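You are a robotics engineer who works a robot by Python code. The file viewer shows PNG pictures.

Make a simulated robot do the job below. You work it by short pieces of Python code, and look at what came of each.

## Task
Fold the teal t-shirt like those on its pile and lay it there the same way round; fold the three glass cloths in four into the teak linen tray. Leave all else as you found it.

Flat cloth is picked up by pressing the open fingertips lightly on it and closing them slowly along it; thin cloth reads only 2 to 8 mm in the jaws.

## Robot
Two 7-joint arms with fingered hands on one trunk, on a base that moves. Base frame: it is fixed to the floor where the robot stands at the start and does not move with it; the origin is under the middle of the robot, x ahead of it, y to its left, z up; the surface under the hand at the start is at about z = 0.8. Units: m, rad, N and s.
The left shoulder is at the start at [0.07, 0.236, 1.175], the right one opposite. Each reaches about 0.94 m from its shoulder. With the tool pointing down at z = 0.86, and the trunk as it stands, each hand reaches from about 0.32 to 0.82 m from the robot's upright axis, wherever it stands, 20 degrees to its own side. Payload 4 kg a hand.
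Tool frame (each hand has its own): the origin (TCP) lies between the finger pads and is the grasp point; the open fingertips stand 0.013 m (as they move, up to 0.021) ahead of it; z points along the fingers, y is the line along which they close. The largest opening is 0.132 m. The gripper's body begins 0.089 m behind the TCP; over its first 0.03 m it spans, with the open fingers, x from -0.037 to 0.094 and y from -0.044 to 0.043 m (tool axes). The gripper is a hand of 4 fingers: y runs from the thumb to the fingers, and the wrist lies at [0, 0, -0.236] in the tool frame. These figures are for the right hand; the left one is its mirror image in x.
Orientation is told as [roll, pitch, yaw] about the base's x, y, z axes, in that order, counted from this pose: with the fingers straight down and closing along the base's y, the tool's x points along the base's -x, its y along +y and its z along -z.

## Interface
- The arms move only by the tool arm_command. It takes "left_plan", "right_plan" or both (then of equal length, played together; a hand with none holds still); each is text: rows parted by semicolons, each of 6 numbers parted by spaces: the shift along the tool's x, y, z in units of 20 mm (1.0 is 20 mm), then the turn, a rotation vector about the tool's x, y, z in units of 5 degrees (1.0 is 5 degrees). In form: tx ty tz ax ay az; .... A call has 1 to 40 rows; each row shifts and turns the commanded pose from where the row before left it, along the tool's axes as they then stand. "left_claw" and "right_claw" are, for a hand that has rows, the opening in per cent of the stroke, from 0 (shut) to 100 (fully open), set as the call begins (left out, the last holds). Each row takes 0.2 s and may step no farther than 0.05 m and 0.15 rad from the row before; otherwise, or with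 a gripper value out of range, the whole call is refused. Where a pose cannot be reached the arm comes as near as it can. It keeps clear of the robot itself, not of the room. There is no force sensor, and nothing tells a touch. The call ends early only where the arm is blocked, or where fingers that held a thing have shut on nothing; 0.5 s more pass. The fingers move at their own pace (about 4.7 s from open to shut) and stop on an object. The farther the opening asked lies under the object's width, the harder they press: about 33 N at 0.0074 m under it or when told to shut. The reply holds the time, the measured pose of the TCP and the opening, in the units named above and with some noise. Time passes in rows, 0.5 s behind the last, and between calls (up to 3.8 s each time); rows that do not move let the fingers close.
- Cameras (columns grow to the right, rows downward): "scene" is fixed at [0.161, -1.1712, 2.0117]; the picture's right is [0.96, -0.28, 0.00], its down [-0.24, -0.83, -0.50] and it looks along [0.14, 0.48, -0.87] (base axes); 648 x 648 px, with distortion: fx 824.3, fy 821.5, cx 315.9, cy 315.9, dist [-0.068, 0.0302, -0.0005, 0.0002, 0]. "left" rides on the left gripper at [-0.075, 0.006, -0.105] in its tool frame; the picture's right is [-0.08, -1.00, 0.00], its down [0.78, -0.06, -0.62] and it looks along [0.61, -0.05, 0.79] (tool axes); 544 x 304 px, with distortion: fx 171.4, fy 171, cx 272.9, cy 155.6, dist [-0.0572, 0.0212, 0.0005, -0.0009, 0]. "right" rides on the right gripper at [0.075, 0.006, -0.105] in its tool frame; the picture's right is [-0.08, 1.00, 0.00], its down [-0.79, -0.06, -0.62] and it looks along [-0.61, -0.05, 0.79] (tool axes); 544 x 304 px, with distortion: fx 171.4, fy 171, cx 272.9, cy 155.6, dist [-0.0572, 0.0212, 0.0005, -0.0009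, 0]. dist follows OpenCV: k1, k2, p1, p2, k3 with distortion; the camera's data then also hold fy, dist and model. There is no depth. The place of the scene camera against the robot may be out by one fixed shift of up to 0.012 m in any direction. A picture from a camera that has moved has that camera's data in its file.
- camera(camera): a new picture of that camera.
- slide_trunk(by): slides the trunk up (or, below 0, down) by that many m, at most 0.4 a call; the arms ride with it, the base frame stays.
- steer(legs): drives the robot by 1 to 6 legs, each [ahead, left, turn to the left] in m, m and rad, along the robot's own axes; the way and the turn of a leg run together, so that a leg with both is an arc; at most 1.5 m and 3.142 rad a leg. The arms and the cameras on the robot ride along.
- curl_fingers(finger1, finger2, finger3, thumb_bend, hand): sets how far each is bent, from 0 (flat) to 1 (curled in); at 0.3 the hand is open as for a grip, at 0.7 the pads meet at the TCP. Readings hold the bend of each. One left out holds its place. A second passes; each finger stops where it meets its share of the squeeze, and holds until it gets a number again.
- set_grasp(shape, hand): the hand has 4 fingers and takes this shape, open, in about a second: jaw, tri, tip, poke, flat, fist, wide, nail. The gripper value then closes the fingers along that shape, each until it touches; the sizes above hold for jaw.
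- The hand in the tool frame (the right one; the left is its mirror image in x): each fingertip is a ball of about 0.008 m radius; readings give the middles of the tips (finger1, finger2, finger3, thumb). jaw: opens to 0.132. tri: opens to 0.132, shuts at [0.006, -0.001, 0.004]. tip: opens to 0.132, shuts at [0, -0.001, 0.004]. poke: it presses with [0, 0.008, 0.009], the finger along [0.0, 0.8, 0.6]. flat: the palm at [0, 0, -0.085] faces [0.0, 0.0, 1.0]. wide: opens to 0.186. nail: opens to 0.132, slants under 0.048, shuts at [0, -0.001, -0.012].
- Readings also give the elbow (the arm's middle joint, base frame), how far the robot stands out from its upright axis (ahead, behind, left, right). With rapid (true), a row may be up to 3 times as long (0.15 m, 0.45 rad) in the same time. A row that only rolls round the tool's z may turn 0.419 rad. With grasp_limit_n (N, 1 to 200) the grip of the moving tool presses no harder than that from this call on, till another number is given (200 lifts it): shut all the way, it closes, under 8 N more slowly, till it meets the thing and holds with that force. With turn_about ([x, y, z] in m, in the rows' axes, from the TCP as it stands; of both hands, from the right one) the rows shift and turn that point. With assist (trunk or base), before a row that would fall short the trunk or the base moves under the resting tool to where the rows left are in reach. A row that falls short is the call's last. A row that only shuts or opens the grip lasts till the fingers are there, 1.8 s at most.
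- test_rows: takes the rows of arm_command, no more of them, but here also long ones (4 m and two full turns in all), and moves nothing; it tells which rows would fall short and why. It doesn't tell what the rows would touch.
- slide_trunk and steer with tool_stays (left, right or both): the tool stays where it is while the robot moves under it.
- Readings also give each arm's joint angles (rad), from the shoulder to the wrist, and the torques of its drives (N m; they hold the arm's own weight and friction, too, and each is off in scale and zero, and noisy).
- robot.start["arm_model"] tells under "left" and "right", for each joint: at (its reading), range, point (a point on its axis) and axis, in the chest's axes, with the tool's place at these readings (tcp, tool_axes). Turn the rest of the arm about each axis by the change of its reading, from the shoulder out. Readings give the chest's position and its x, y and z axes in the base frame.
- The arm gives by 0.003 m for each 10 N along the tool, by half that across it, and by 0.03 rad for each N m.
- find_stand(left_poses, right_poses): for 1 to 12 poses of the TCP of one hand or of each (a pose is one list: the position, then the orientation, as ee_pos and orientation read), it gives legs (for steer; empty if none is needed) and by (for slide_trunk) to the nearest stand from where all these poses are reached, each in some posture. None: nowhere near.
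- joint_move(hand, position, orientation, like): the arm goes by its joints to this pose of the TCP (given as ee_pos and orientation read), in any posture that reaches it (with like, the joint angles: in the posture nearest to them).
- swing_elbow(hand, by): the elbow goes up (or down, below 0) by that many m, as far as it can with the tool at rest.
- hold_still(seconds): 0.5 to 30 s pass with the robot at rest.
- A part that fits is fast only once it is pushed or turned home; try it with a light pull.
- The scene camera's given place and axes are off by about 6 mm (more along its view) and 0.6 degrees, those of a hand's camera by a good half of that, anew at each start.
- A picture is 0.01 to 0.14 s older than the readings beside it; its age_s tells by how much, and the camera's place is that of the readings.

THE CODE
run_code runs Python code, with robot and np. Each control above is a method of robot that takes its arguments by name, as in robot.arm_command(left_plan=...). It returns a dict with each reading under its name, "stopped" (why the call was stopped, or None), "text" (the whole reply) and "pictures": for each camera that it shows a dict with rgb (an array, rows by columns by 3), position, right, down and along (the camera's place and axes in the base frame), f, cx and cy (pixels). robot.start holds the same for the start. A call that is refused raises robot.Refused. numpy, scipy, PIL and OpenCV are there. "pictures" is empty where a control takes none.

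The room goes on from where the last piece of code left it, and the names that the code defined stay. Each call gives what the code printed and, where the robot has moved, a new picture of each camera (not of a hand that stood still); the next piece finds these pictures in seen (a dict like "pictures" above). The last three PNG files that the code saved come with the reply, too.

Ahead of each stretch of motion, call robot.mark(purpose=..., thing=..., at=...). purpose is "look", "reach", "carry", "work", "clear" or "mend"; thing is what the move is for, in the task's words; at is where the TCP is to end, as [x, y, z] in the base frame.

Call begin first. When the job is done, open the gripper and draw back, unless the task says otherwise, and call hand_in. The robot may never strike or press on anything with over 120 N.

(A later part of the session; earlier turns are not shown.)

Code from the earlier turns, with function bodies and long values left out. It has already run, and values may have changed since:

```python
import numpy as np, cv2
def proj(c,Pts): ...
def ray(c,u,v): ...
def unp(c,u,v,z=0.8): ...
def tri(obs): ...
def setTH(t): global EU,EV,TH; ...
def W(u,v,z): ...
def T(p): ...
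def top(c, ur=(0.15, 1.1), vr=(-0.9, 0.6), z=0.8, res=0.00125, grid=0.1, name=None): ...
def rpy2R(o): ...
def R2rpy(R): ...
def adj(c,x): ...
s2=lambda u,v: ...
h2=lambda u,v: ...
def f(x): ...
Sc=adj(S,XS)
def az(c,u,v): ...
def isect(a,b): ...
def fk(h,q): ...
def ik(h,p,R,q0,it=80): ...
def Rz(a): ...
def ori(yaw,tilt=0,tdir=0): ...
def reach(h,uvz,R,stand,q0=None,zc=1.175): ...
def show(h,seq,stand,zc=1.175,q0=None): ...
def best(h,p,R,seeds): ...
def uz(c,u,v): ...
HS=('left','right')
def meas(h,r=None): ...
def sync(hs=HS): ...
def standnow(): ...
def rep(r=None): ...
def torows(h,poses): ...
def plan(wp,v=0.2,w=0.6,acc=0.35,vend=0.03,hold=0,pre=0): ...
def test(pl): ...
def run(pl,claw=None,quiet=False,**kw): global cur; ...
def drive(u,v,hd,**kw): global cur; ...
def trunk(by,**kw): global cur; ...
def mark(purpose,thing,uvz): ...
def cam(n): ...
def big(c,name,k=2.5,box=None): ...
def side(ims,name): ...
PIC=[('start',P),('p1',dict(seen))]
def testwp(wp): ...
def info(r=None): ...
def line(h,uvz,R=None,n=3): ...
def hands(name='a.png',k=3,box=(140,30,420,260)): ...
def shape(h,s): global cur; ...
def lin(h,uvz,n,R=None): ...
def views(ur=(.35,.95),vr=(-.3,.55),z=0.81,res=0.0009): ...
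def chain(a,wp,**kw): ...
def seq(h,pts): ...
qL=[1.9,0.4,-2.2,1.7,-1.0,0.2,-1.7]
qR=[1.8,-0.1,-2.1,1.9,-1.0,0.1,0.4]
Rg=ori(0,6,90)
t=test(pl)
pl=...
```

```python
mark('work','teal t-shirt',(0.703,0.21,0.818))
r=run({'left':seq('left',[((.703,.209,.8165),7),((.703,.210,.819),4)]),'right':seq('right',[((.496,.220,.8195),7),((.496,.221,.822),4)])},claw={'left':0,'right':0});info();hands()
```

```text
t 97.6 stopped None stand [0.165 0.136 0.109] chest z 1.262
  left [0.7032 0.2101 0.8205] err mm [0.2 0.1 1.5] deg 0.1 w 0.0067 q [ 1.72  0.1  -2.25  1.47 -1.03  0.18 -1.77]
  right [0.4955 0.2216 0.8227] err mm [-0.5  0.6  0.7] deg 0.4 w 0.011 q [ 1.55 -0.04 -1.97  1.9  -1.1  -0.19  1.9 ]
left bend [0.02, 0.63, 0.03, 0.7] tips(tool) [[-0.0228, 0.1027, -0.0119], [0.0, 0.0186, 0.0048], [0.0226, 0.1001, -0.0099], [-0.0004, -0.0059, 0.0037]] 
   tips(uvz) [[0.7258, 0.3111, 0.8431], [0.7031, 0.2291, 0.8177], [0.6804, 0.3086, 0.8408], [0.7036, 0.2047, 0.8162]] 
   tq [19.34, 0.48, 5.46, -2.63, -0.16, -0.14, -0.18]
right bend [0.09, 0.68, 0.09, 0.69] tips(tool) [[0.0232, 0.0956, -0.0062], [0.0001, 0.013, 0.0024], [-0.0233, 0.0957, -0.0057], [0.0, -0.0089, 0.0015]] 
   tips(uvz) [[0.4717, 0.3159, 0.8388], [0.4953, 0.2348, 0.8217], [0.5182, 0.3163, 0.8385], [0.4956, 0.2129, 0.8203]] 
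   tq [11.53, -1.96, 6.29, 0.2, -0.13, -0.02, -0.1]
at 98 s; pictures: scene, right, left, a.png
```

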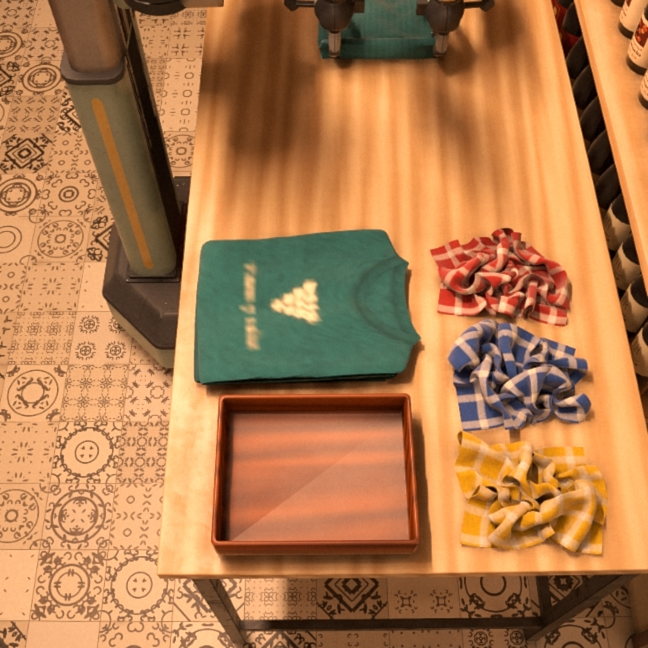

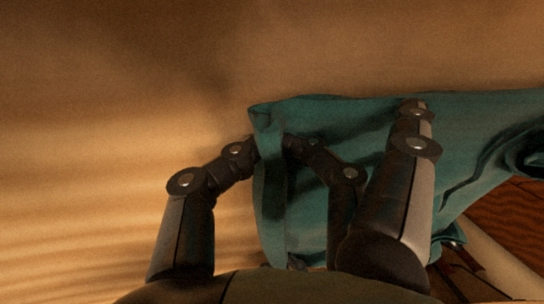

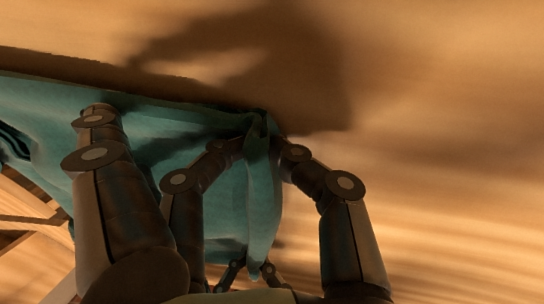

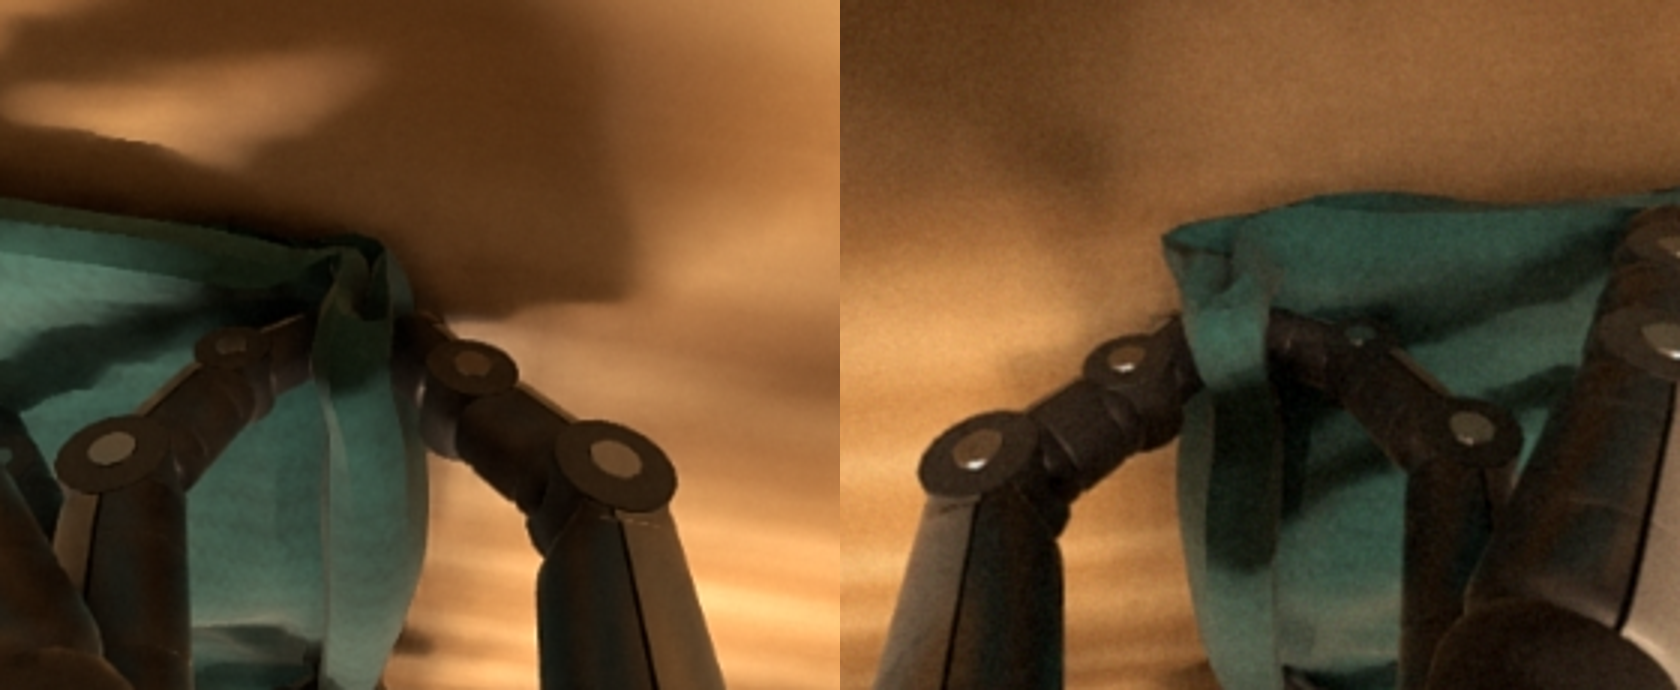

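```python
mark('carry','teal t-shirt',(0.703,0.215,1.25))
Rh=ori(0)
pl=plan({'left':[((.704,.215,.88),ori(0,4,90)),((.705,.218,1.0),Rh),((.705,.215,1.13),Rh)],'right':[((.495,.222,.882),ori(0,4,90)),((.494,.220,1.002),Rh),((.494,.215,1.132),Rh)]},v=0.13,vend=0.06,pre=2)
t=test(pl)
if 'short' not in t['text']:
    r=run(pl)
    if not r['stopped']:
        r=trunk(0.12)
    info();side([big(cam(h),None,1.7) for h in HS],'a.png')
```

```text
16 rows: every row is in reach
left fingertips at the last pose, as now bent (base frame): [[0.785, 0.109, 1.137], [0.741, 0.037, 1.126], [0.74, 0.119, 1.136], [0.736, 0.017, 1.127]]
right fingertips at the last pose, as now bent (base frame): [[0.534, 0.168, 1.134], [0.536, 0.089, 1.129], [0.578, 0.156, 1.134], [0.53, 0.068, 1.13]]
t 101.8 stopped None stand [0.165 0.136 0.109] chest z 1.2606
  left [0.7055 0.2155 1.1305] err mm [0.5 0.5 0.5] deg 0.3 w 0.0075 q [ 2.31  0.26 -2.09  1.61 -1.24  0.69 -1.85]
  right [0.4938 0.2154 1.1323] err mm [-0.2  0.4  0.3] deg 0.2 w 0.011 q [ 2.31  0.03 -1.62  1.98 -1.21  0.65  2.06]
t 103.9 stopped None stand [0.165 0.136 0.109] chest z 1.3809
  left [0.7061 0.2154 1.2491] err mm [0. 0. 0.] deg 0.0 w 0.0075 q [ 2.3   0.26 -2.09  1.62 -1.24  0.68 -1.85]
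  right [0.4942 0.2156 1.251 ] err mm [0. 0. 0.] deg 0.0 w 0.011 q [ 2.31  0.02 -1.63  1.98 -1.2   0.65  2.06]
left bend [0.26, 0.66, 0.27, 0.7] tips(tool) [[-0.0223, 0.0778, 0.0042], [0.0009, 0.0161, 0.0043], [0.0227, 0.0769, 0.0033], [0.0005, -0.0045, 0.0028]] 
   tips(uvz) [[0.7281, 0.2933, 1.2451], [0.7051, 0.2315, 1.2448], [0.6831, 0.2922, 1.2459], [0.7056, 0.2109, 1.2463]] 
   tq [19.84, 1.36, 7.01, -5.76, -0.09, 0.22, -0.18]
right bend [0.25, 0.68, 0.26, 0.69] tips(tool) [[0.0237, 0.0796, 0.0041], [0.0001, 0.013, 0.0024], [-0.023, 0.0773, 0.0025], [0.0, -0.0089, 0.0015]] 
   tips(uvz) [[0.4704, 0.2952, 1.2467], [0.494, 0.2286, 1.2486], [0.5171, 0.2929, 1.2482], [0.4942, 0.2067, 1.2495]] 
   tq [10.28, 1.61, 6.69, -6.72, -0.15, 0.13, -0.14]
at 104 s; pictures: scene, right, left, a.png
```

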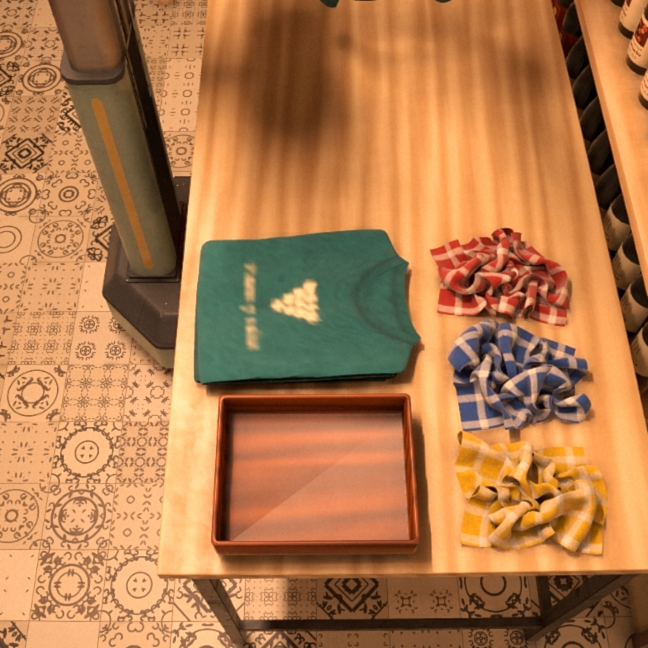

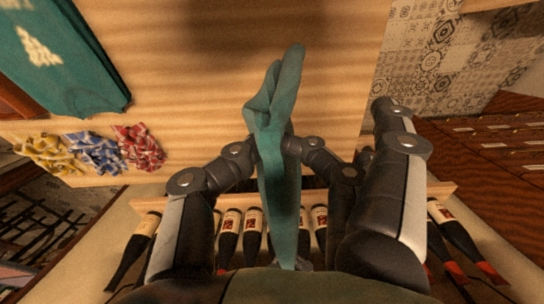

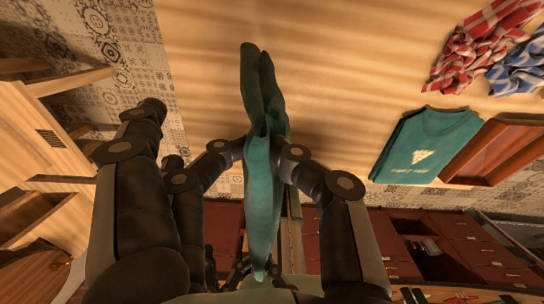

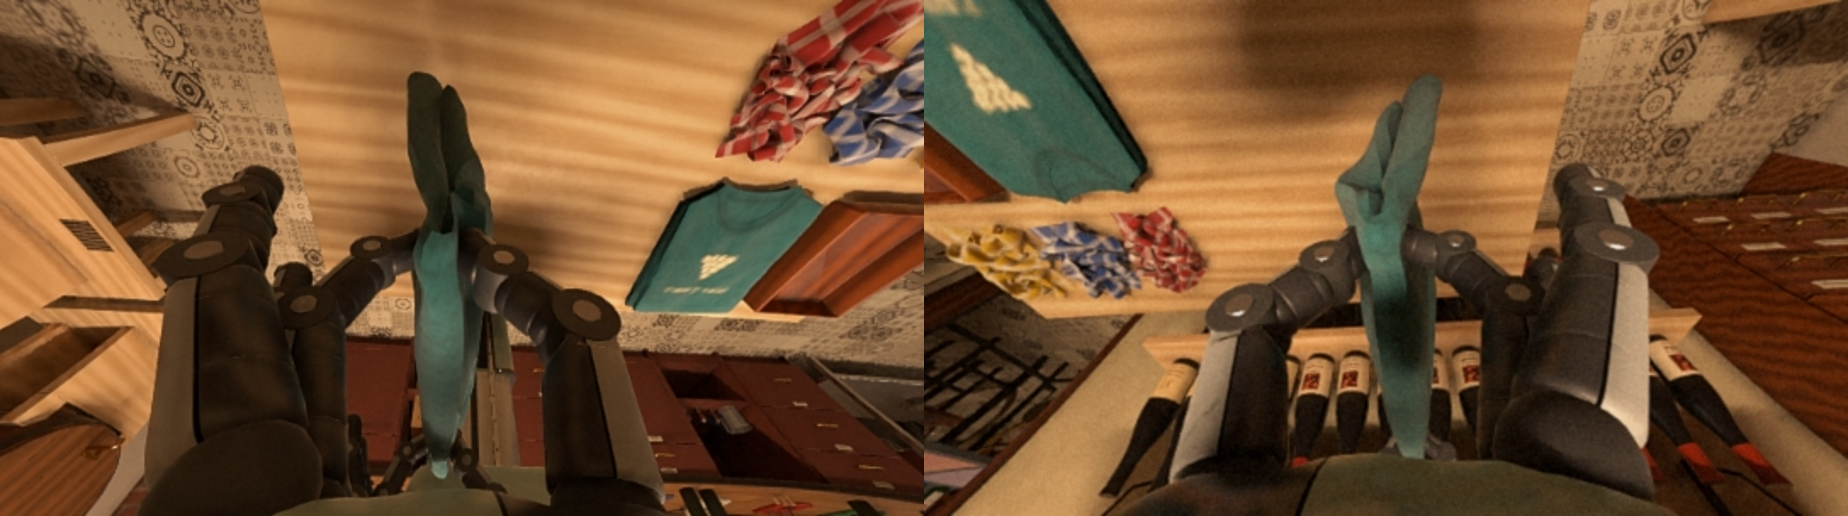

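```python
cR1=PIC[1][1]['right']
for a,b in [((841,678),(509,354)),((817,526),(678,309)),((770,460),(750,243))]:
    p,res=tri([(Sc,*s2(*a)),(cR1,*h2(*b))]);print(T(p).round(4),np.round(res,4))
def pair(lst,sep,yaw0=90):
    "lst of (u,v,z,az,tilt): az = azimuth the sheet's far side faces; left hand is at +90 deg from it"
    wp={'left':[],'right':[]}
    for e in lst:
        u,v,z,az,tilt=e[:5];s_=e[5] if len(e)>5 else sep
        a=np.radians(az);n=np.array([-np.sin(a),np.cos(a)])*s_/2
        wp['left'].append(((u+n[0],v+n[1],z),ori(yaw0+az,tilt,az)))
        wp['right'].append(((u-n[0],v-n[1],z+0.002),ori(yaw0+az,tilt,az)))
    return wp
mark('carry','teal t-shirt',(0.82,0.136,1.25))
ss=np.linspace(0,1,7)[1:]
lst=[(0.600+(0.825-0.6)*s,0.2155+(0.136-0.2155)*min(1,s*1.3),1.249,-90+90*s,14*s) for s in ss]
pl=plan(pair(lst,0.2115),v=0.13,w=0.5,acc=0.15)
t=test(pl)
if 'short' not in t['text']:
    r=run(pl)
    if not r['stopped']:
        mark('carry','teal t-shirt',(0.60,-0.385,1.25))
        r=drive(-0.06,-0.414,2.5)
    side([big(cam(h),None,1.7) for h in HS],'a.png');big(cam('scene'),'b.png',3,(150,0,560,420))
```

```text
[ 0.6247 -0.4543  0.8229] [0.0006 0.0006]
[ 0.6138 -0.3078  0.8257] [0.0003 0.0003]
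[ 0.5732 -0.2477  0.8368] [0.0026 0.0026]
20 rows: every row is in reach
left fingertips at the last pose, as now bent (base frame): [[0.793, 0.056, 1.228], [0.844, 0.018, 1.243], [0.781, 0.012, 1.228], [0.863, 0.013, 1.248]]
right fingertips at the last pose, as now bent (base frame): [[0.724, -0.191, 1.229], [0.791, -0.186, 1.246], [0.737, -0.147, 1.23], [0.812, -0.192, 1.253]]
t 109.1 stopped None stand [0.165 0.136 0.109] chest z 1.3802
  left [0.8248 0.2404 1.2499] err mm [-0.2 -1.3  0.9] deg 0.5 w 0.008 q [ 2.17  0.26 -2.05  1.35 -1.26  0.42 -0.5 ]
  right [0.8242 0.0304 1.2521] err mm [-0.8  0.1  1.1] deg 0.4 w 0.0107 q [ 2.27  0.22 -2.22  1.4  -1.1   0.52 -0.4 ]
t 113.0 stopped None stand [-0.068 -0.406  2.287] chest z 1.3802
  left [ 0.5891 -0.2772  1.251 ] err mm [0. 0. 0.] deg 0.0 w 0.0077 q [ 2.17  0.26 -2.05  1.35 -1.27  0.42 -0.49]
  right [ 0.5972 -0.4878  1.2525] err mm [0. 0. 0.] deg 0.0 w 0.0107 q [ 2.27  0.21 -2.22  1.4  -1.1   0.52 -0.41]
at 114 s; pictures: scene, right, left, a.png, b.png
```

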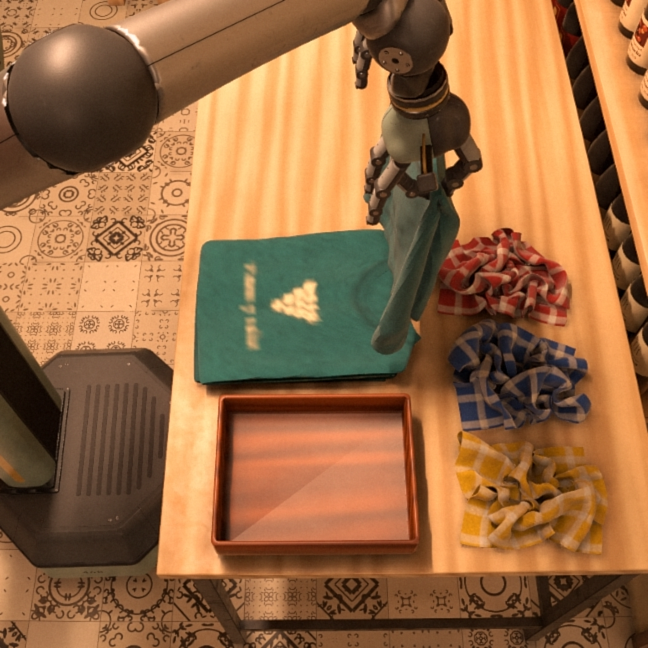

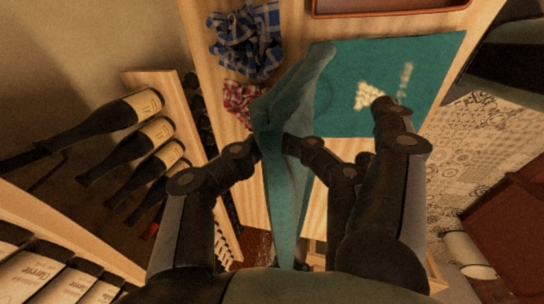

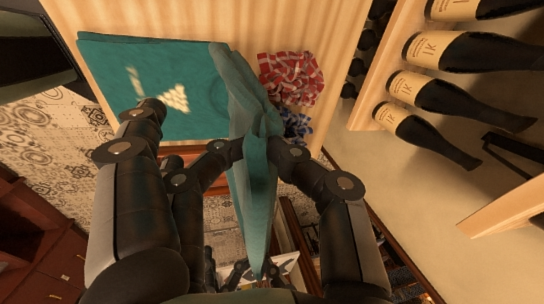

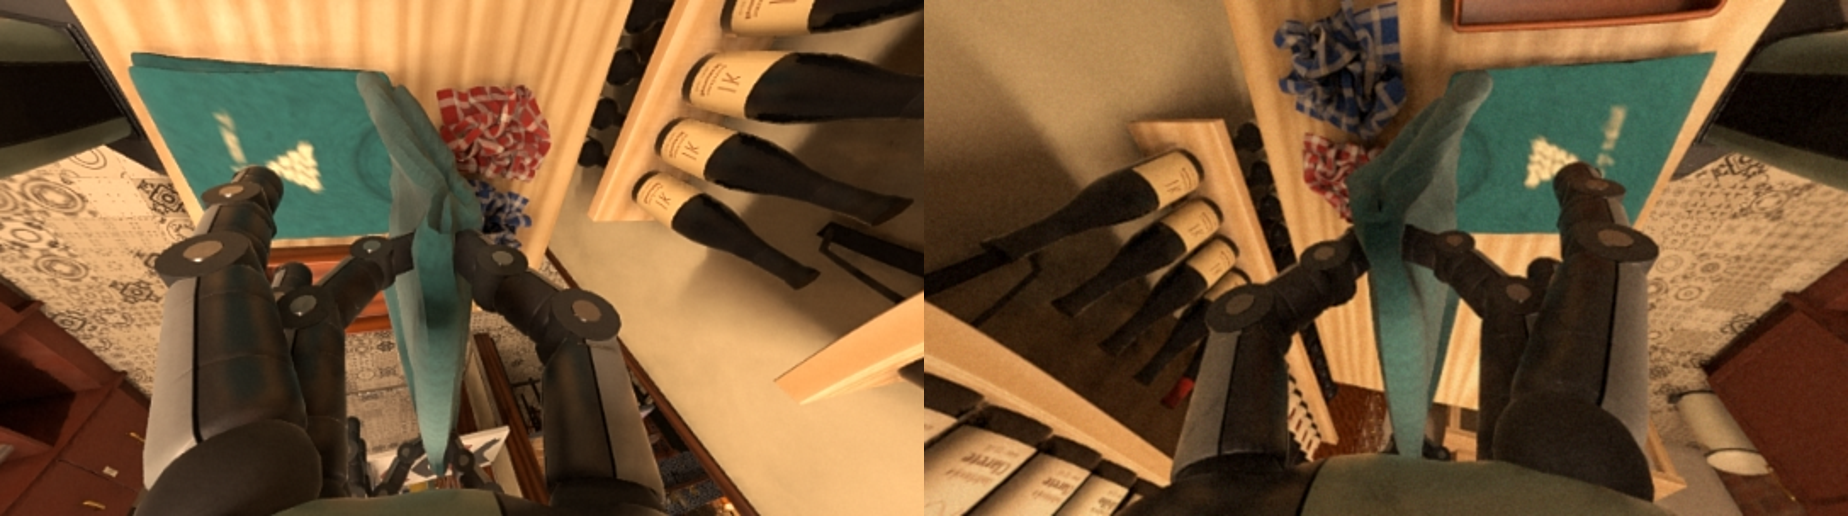

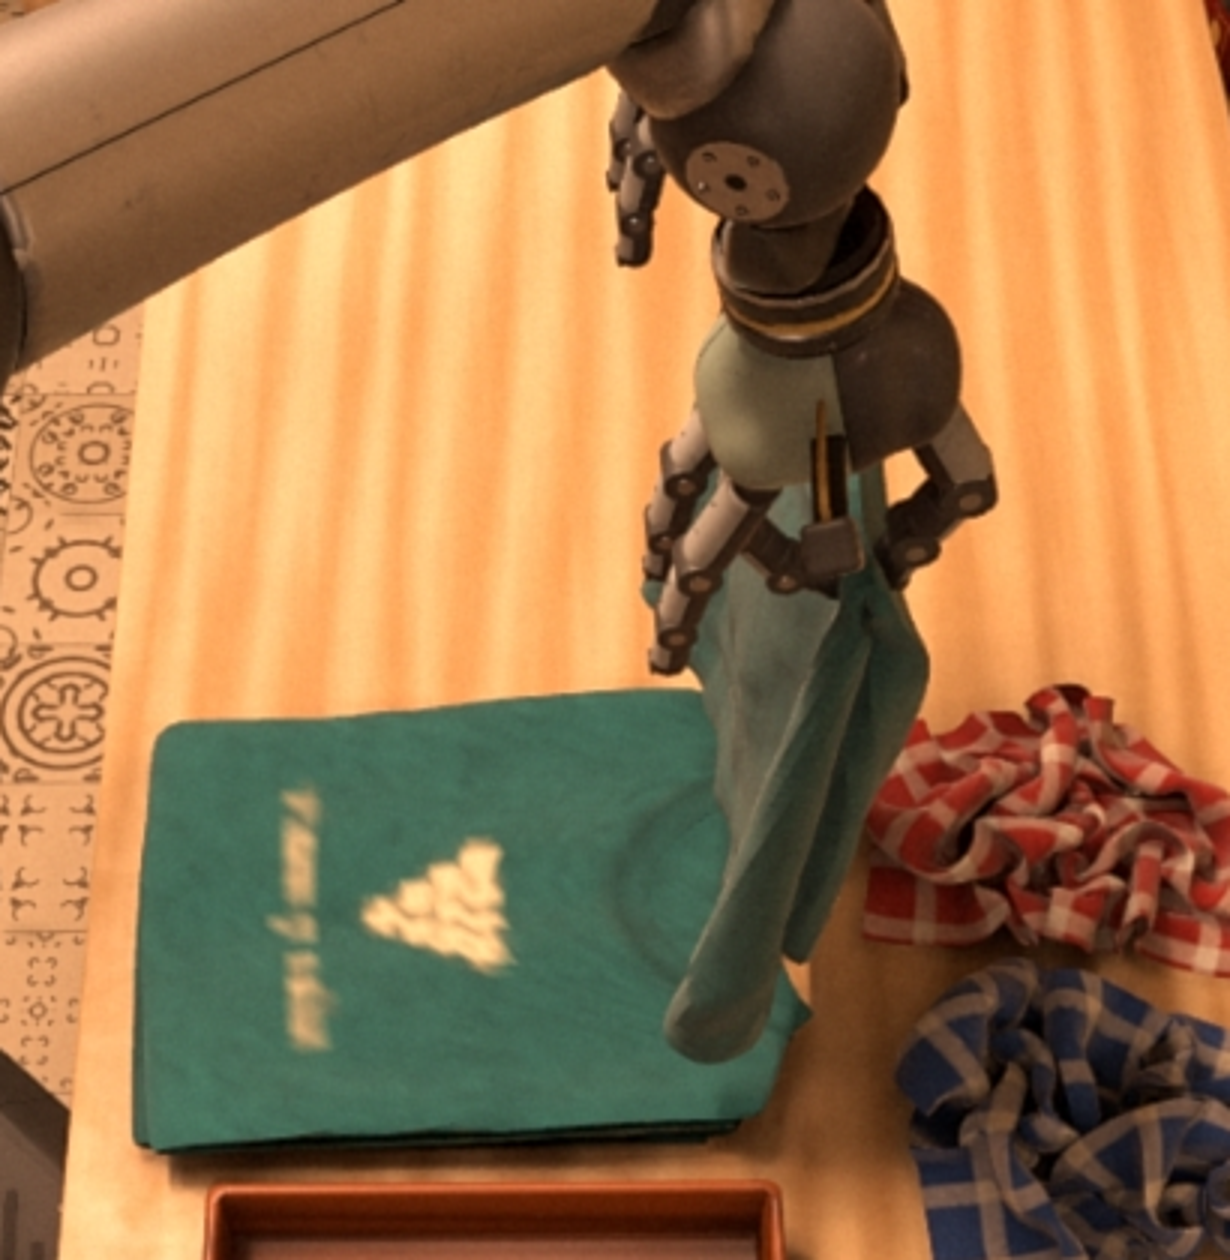

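```python
Sn=cam('scene');cl=cam('left');cr=cam('right')
side([big(cl,None,6,(190,20,310,170)),big(cr,None,6,(235,20,355,170))],'a.png')
big(Sn,'b.png',7,(345,170,485,375))
for a,b in [((388,352),(322,42)),((380,345),(330,48))]:
    p,res=tri([(Sn,*a),(cr,*b)]);print(T(p).round(4),np.round(res,4))
for a,b in [((365,197),(212,44))]:
    p,res=tri([(Sn,*a),(cl,*b)]);print(T(p).round(4),np.round(res,4))
def onplane(c,u_,v_,axis,val):
    o,d=ray(c,u_,v_);o=T(o);d=T(d);return o+d*(val-o[axis])/d[axis]
print(onplane(Sn,415.5,320,1,-0.52),onplane(Sn,388,352,1,-0.52))
side([top(c,ur=(.2,.7),vr=(-.6,-.2),z=.835,res=.0007,grid=.05) for c in (cl,cr)],'c.png')
```

```text
[ 0.5675 -0.5241  0.9104] [0.0056 0.0056]
[ 0.5526 -0.5137  0.9143] [0.0024 0.0024]
[ 0.5372 -0.2434  0.9265] [0.0001 0.0001]
[ 0.5942961  -0.52        1.00276627] [ 0.56257536 -0.52        0.90470952]
at 114 s; pictures: a.png, b.png, c.png
```

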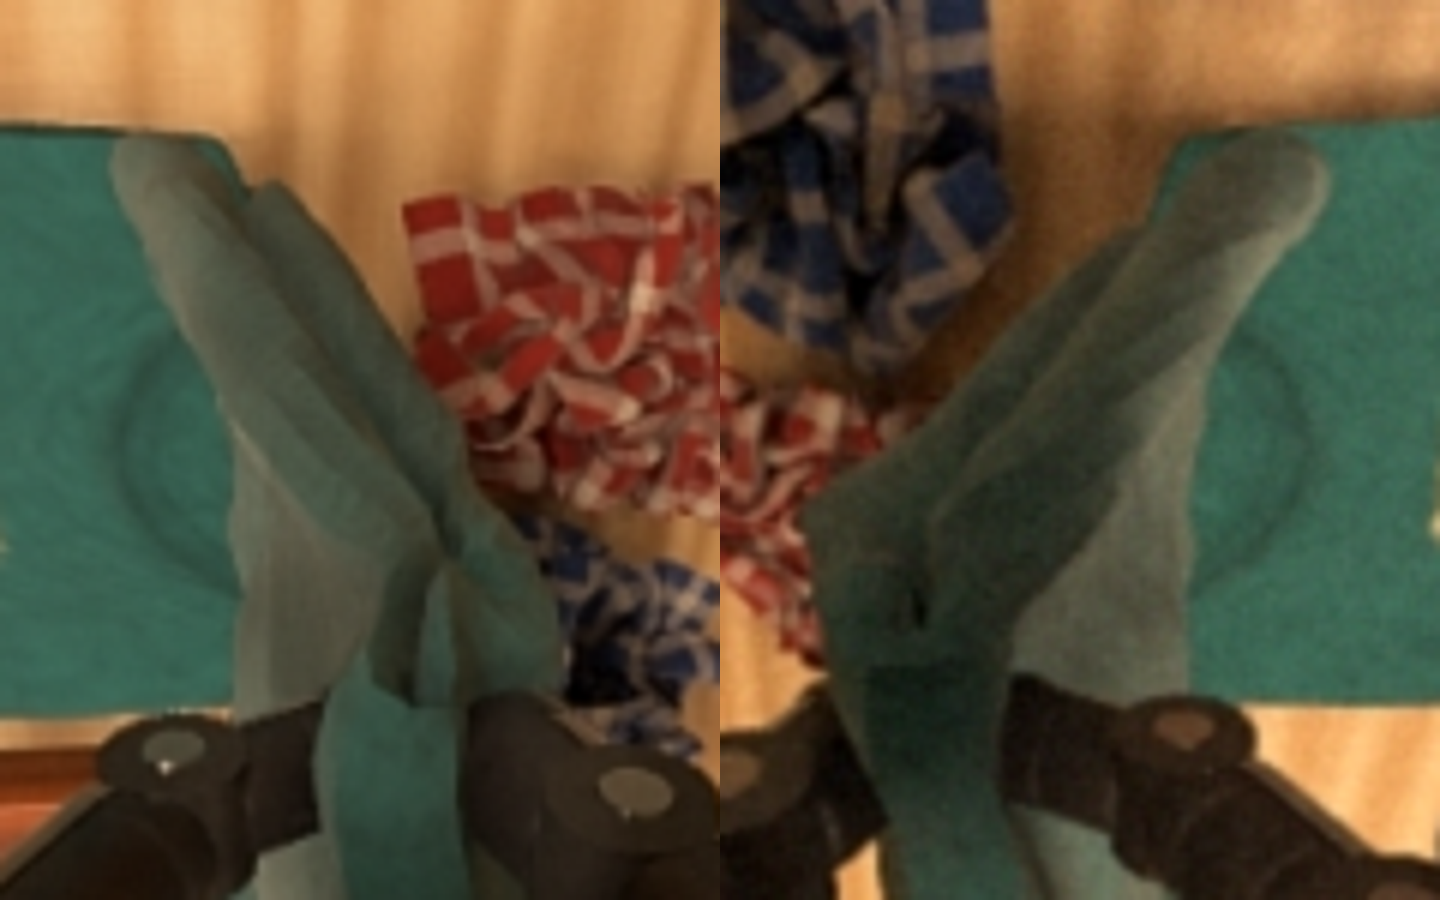

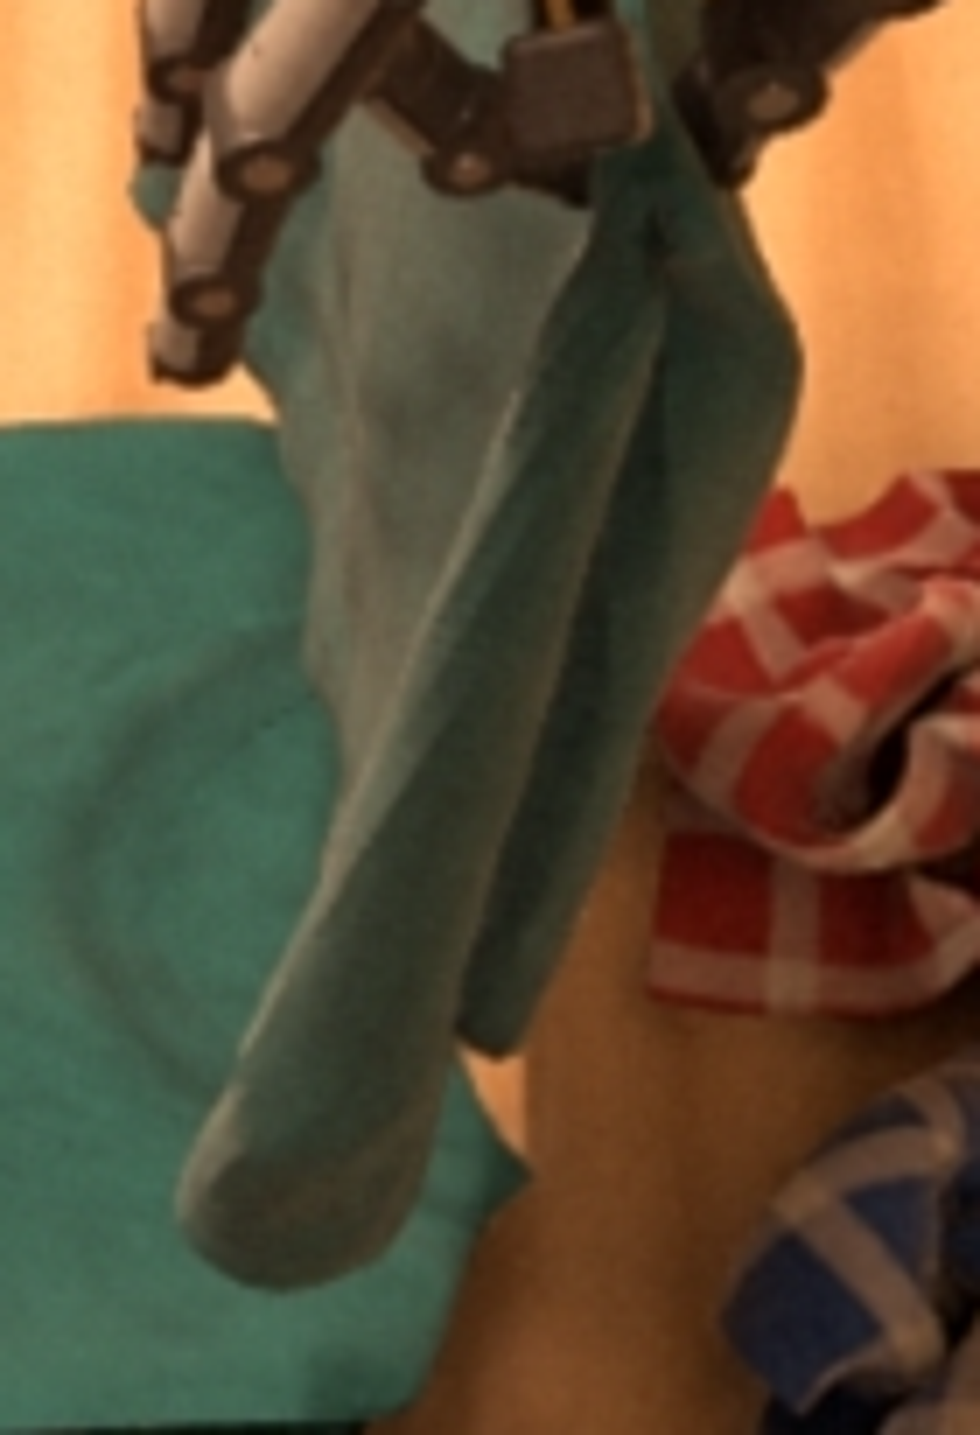

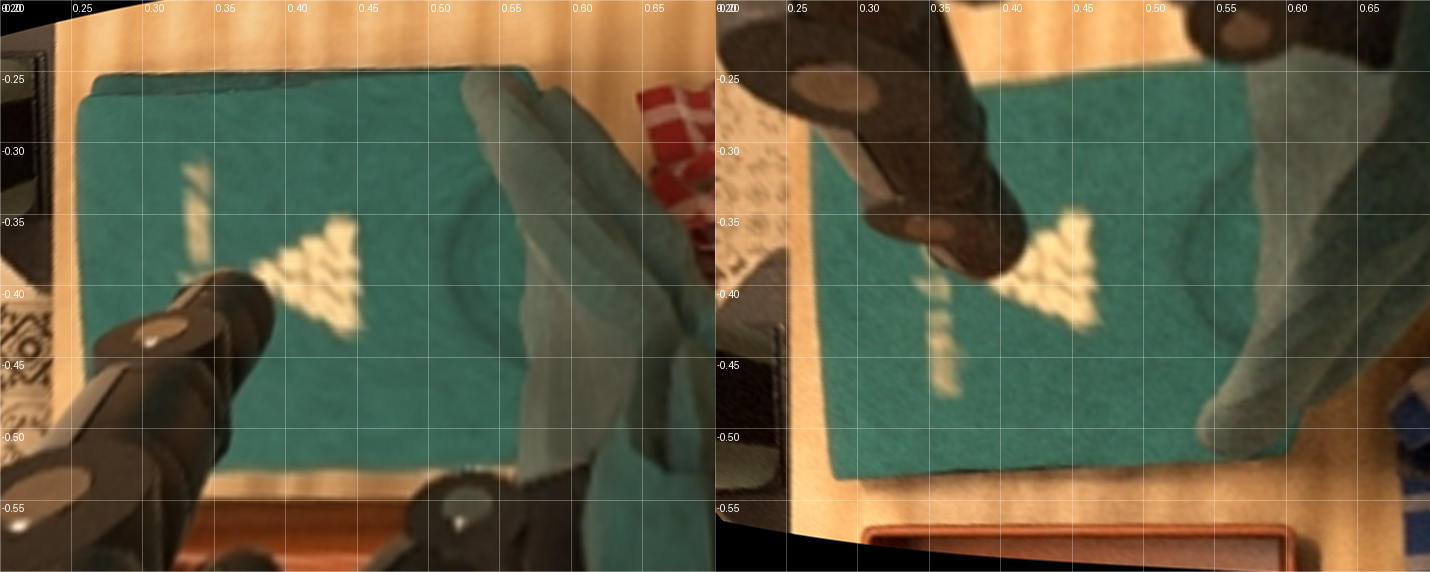

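```python
mark('carry','teal t-shirt',(0.287,-0.399,0.866))
vv=lambda u:-0.3985+(u-0.28)*0.0437
lst=[(u,vv(u),z,2.5,tl) for u,z,tl in [(0.645,1.215,18),(0.662,1.172,20),(0.595,1.152,20),(0.50,1.083,21),(0.405,0.975,23),(0.325,0.892,25),(0.288,0.866,25)]]
pl=plan(pair(lst,0.2115),v=0.10,w=0.5,acc=0.15)
t=test(pl)
def pileview():
    Sn=cam('scene');cl=cam('left');cr=cam('right')
    side([big(cl,None,1.7),big(cr,None,1.7)],'a.png')
    big(Sn,'b.png',4,(160,190,460,420))
    top(Sn,ur=(.18,.72),vr=(-.6,-.18),z=.845,res=.0006,grid=.05,name='c.png')
if 'short' not in t['text']:
    r=run(pl);pileview()
```

```text
33 rows: every row is in reach
left fingertips at the last pose, as now bent (base frame): [[0.134, -0.319, 0.829], [0.183, -0.354, 0.855], [0.125, -0.364, 0.829], [0.201, -0.358, 0.865]]
right fingertips at the last pose, as now bent (base frame): [[0.076, -0.57, 0.831], [0.14, -0.561, 0.86], [0.086, -0.525, 0.832], [0.158, -0.565, 0.87]]
t 121.3 stopped None stand [-0.068 -0.406  2.287] chest z 1.3792
  left [ 0.2842 -0.2916  0.8662] err mm [0.8 0.9 0.2] deg 0.2 w 0.0077 q [ 1.36  0.22 -2.28  2.16 -1.23 -0.99  0.43]
  right [ 0.2928 -0.5038  0.8684] err mm [0.2 0.  0.4] deg 0.2 w 0.0107 q [ 1.35  0.28 -2.26  2.18 -1.2  -1.    0.35]
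at 121 s; pictures: scene, right, left, a.png, b.png, c.png
```

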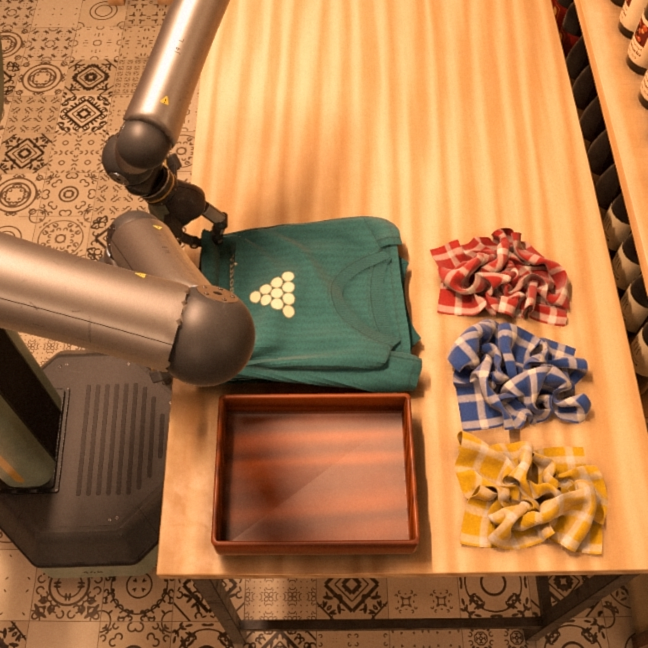

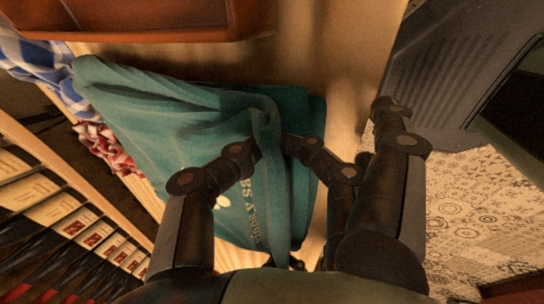

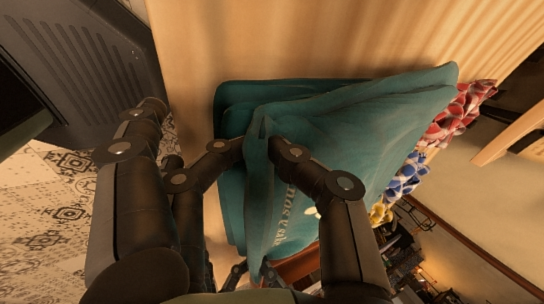

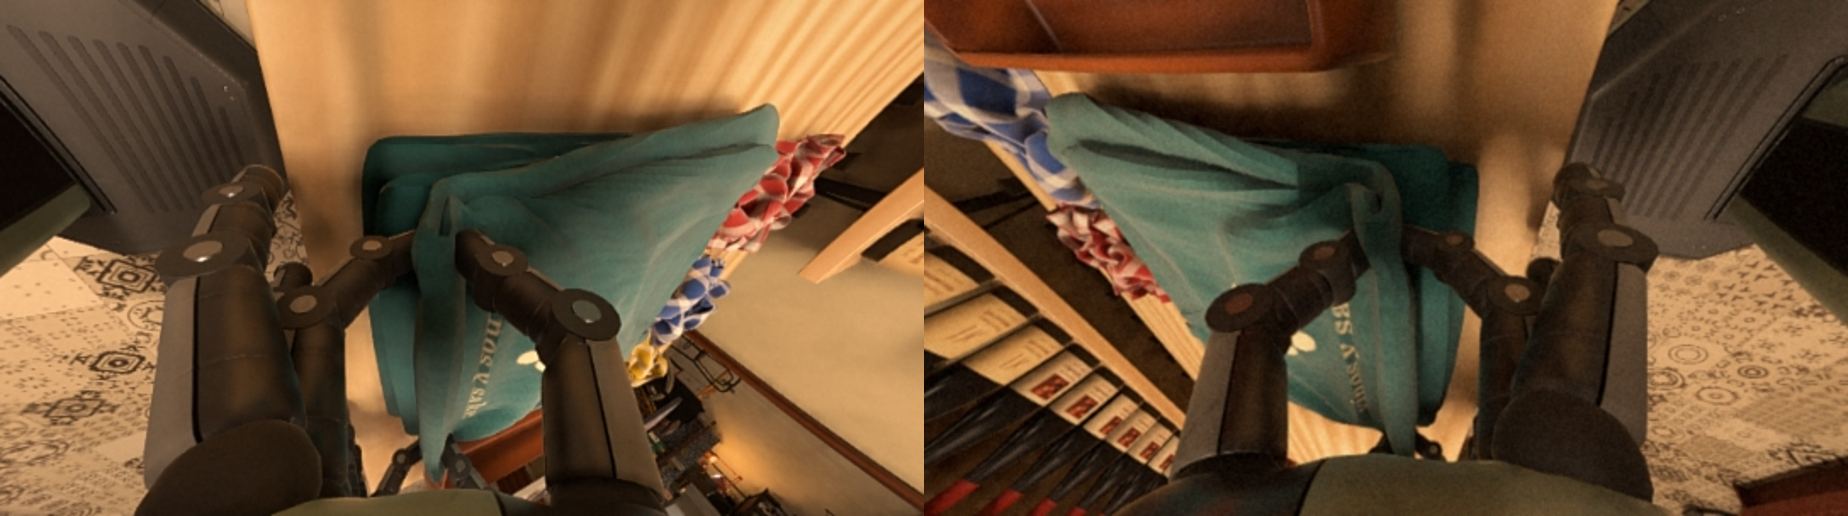

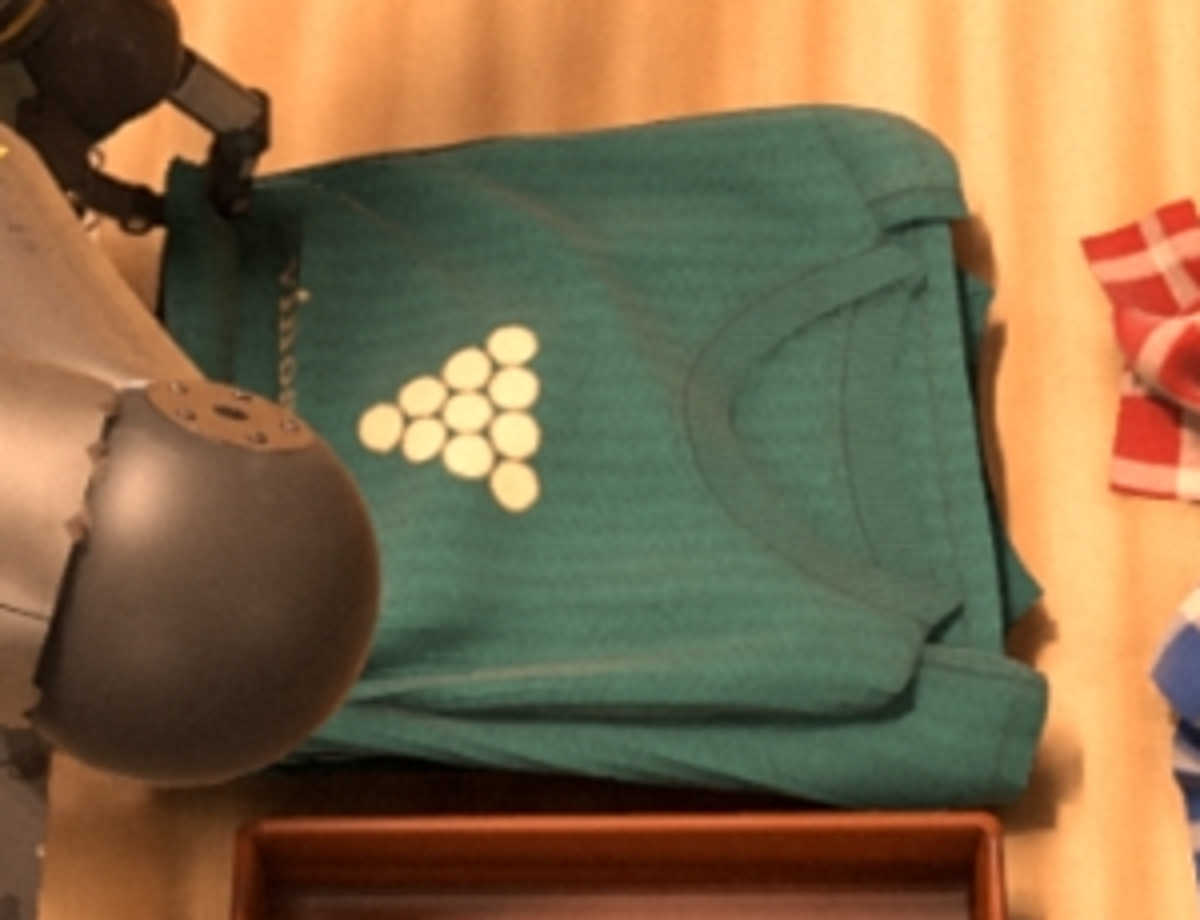

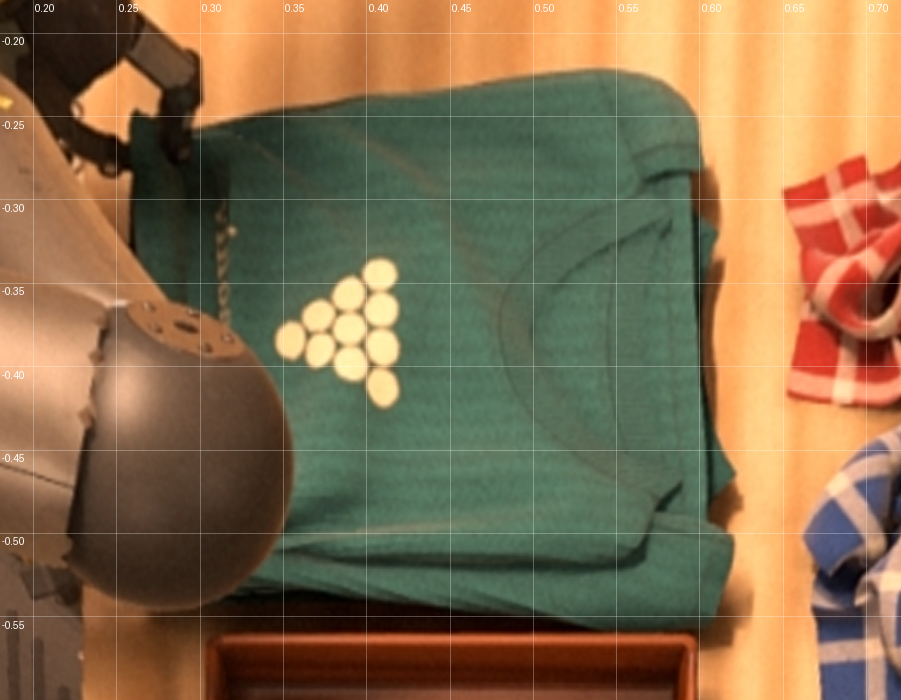

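```python
mark('clear','teal t-shirt',(0.33,-0.399,0.98))
e=pair([(0.258,vv(.258),0.869,2.5,25)],0.2115)
a={h:lin(h,e[h][0][0],7,e[h][0][1]) for h in HS}
w1=pair([(0.250,vv(.25),0.90,2.5,20,0.22),(0.34,vv(.34),0.975,2.5,8,0.34)],0.2115)
pl=chain(a,w1,v=0.15)
t=test(pl)
if 'short' not in t['text']:
    r=run(pl,claw={'left':.04,'right':.04});pileview()
```

```text
15 rows: every row is in reach
left fingertips at the last pose, as now bent (base frame): [[0.192, -0.266, 0.96], [0.247, -0.302, 0.968], [0.183, -0.311, 0.96], [0.266, -0.306, 0.973]]
right fingertips at the last pose, as now bent (base frame): [[0.104, -0.642, 0.962], [0.174, -0.635, 0.973], [0.116, -0.598, 0.963], [0.194, -0.639, 0.976]]
t 124.9 stopped None stand [-0.068 -0.406  2.287] chest z 1.3813
  left [ 0.3328 -0.225   0.9753] err mm [0.3 1.  0.3] deg 0.4 w 0.0418 q [ 1.68  0.66 -2.06  2.25 -1.17 -0.34 -0.04]
  right [ 0.3477 -0.5653  0.9776] err mm [0.2 0.4 0.6] deg 0.1 w 0.0405 q [ 1.69  0.69 -2.06  2.25 -1.18 -0.32 -0.08]
at 125 s; pictures: scene, right, left, a.png, b.png, c.png
```

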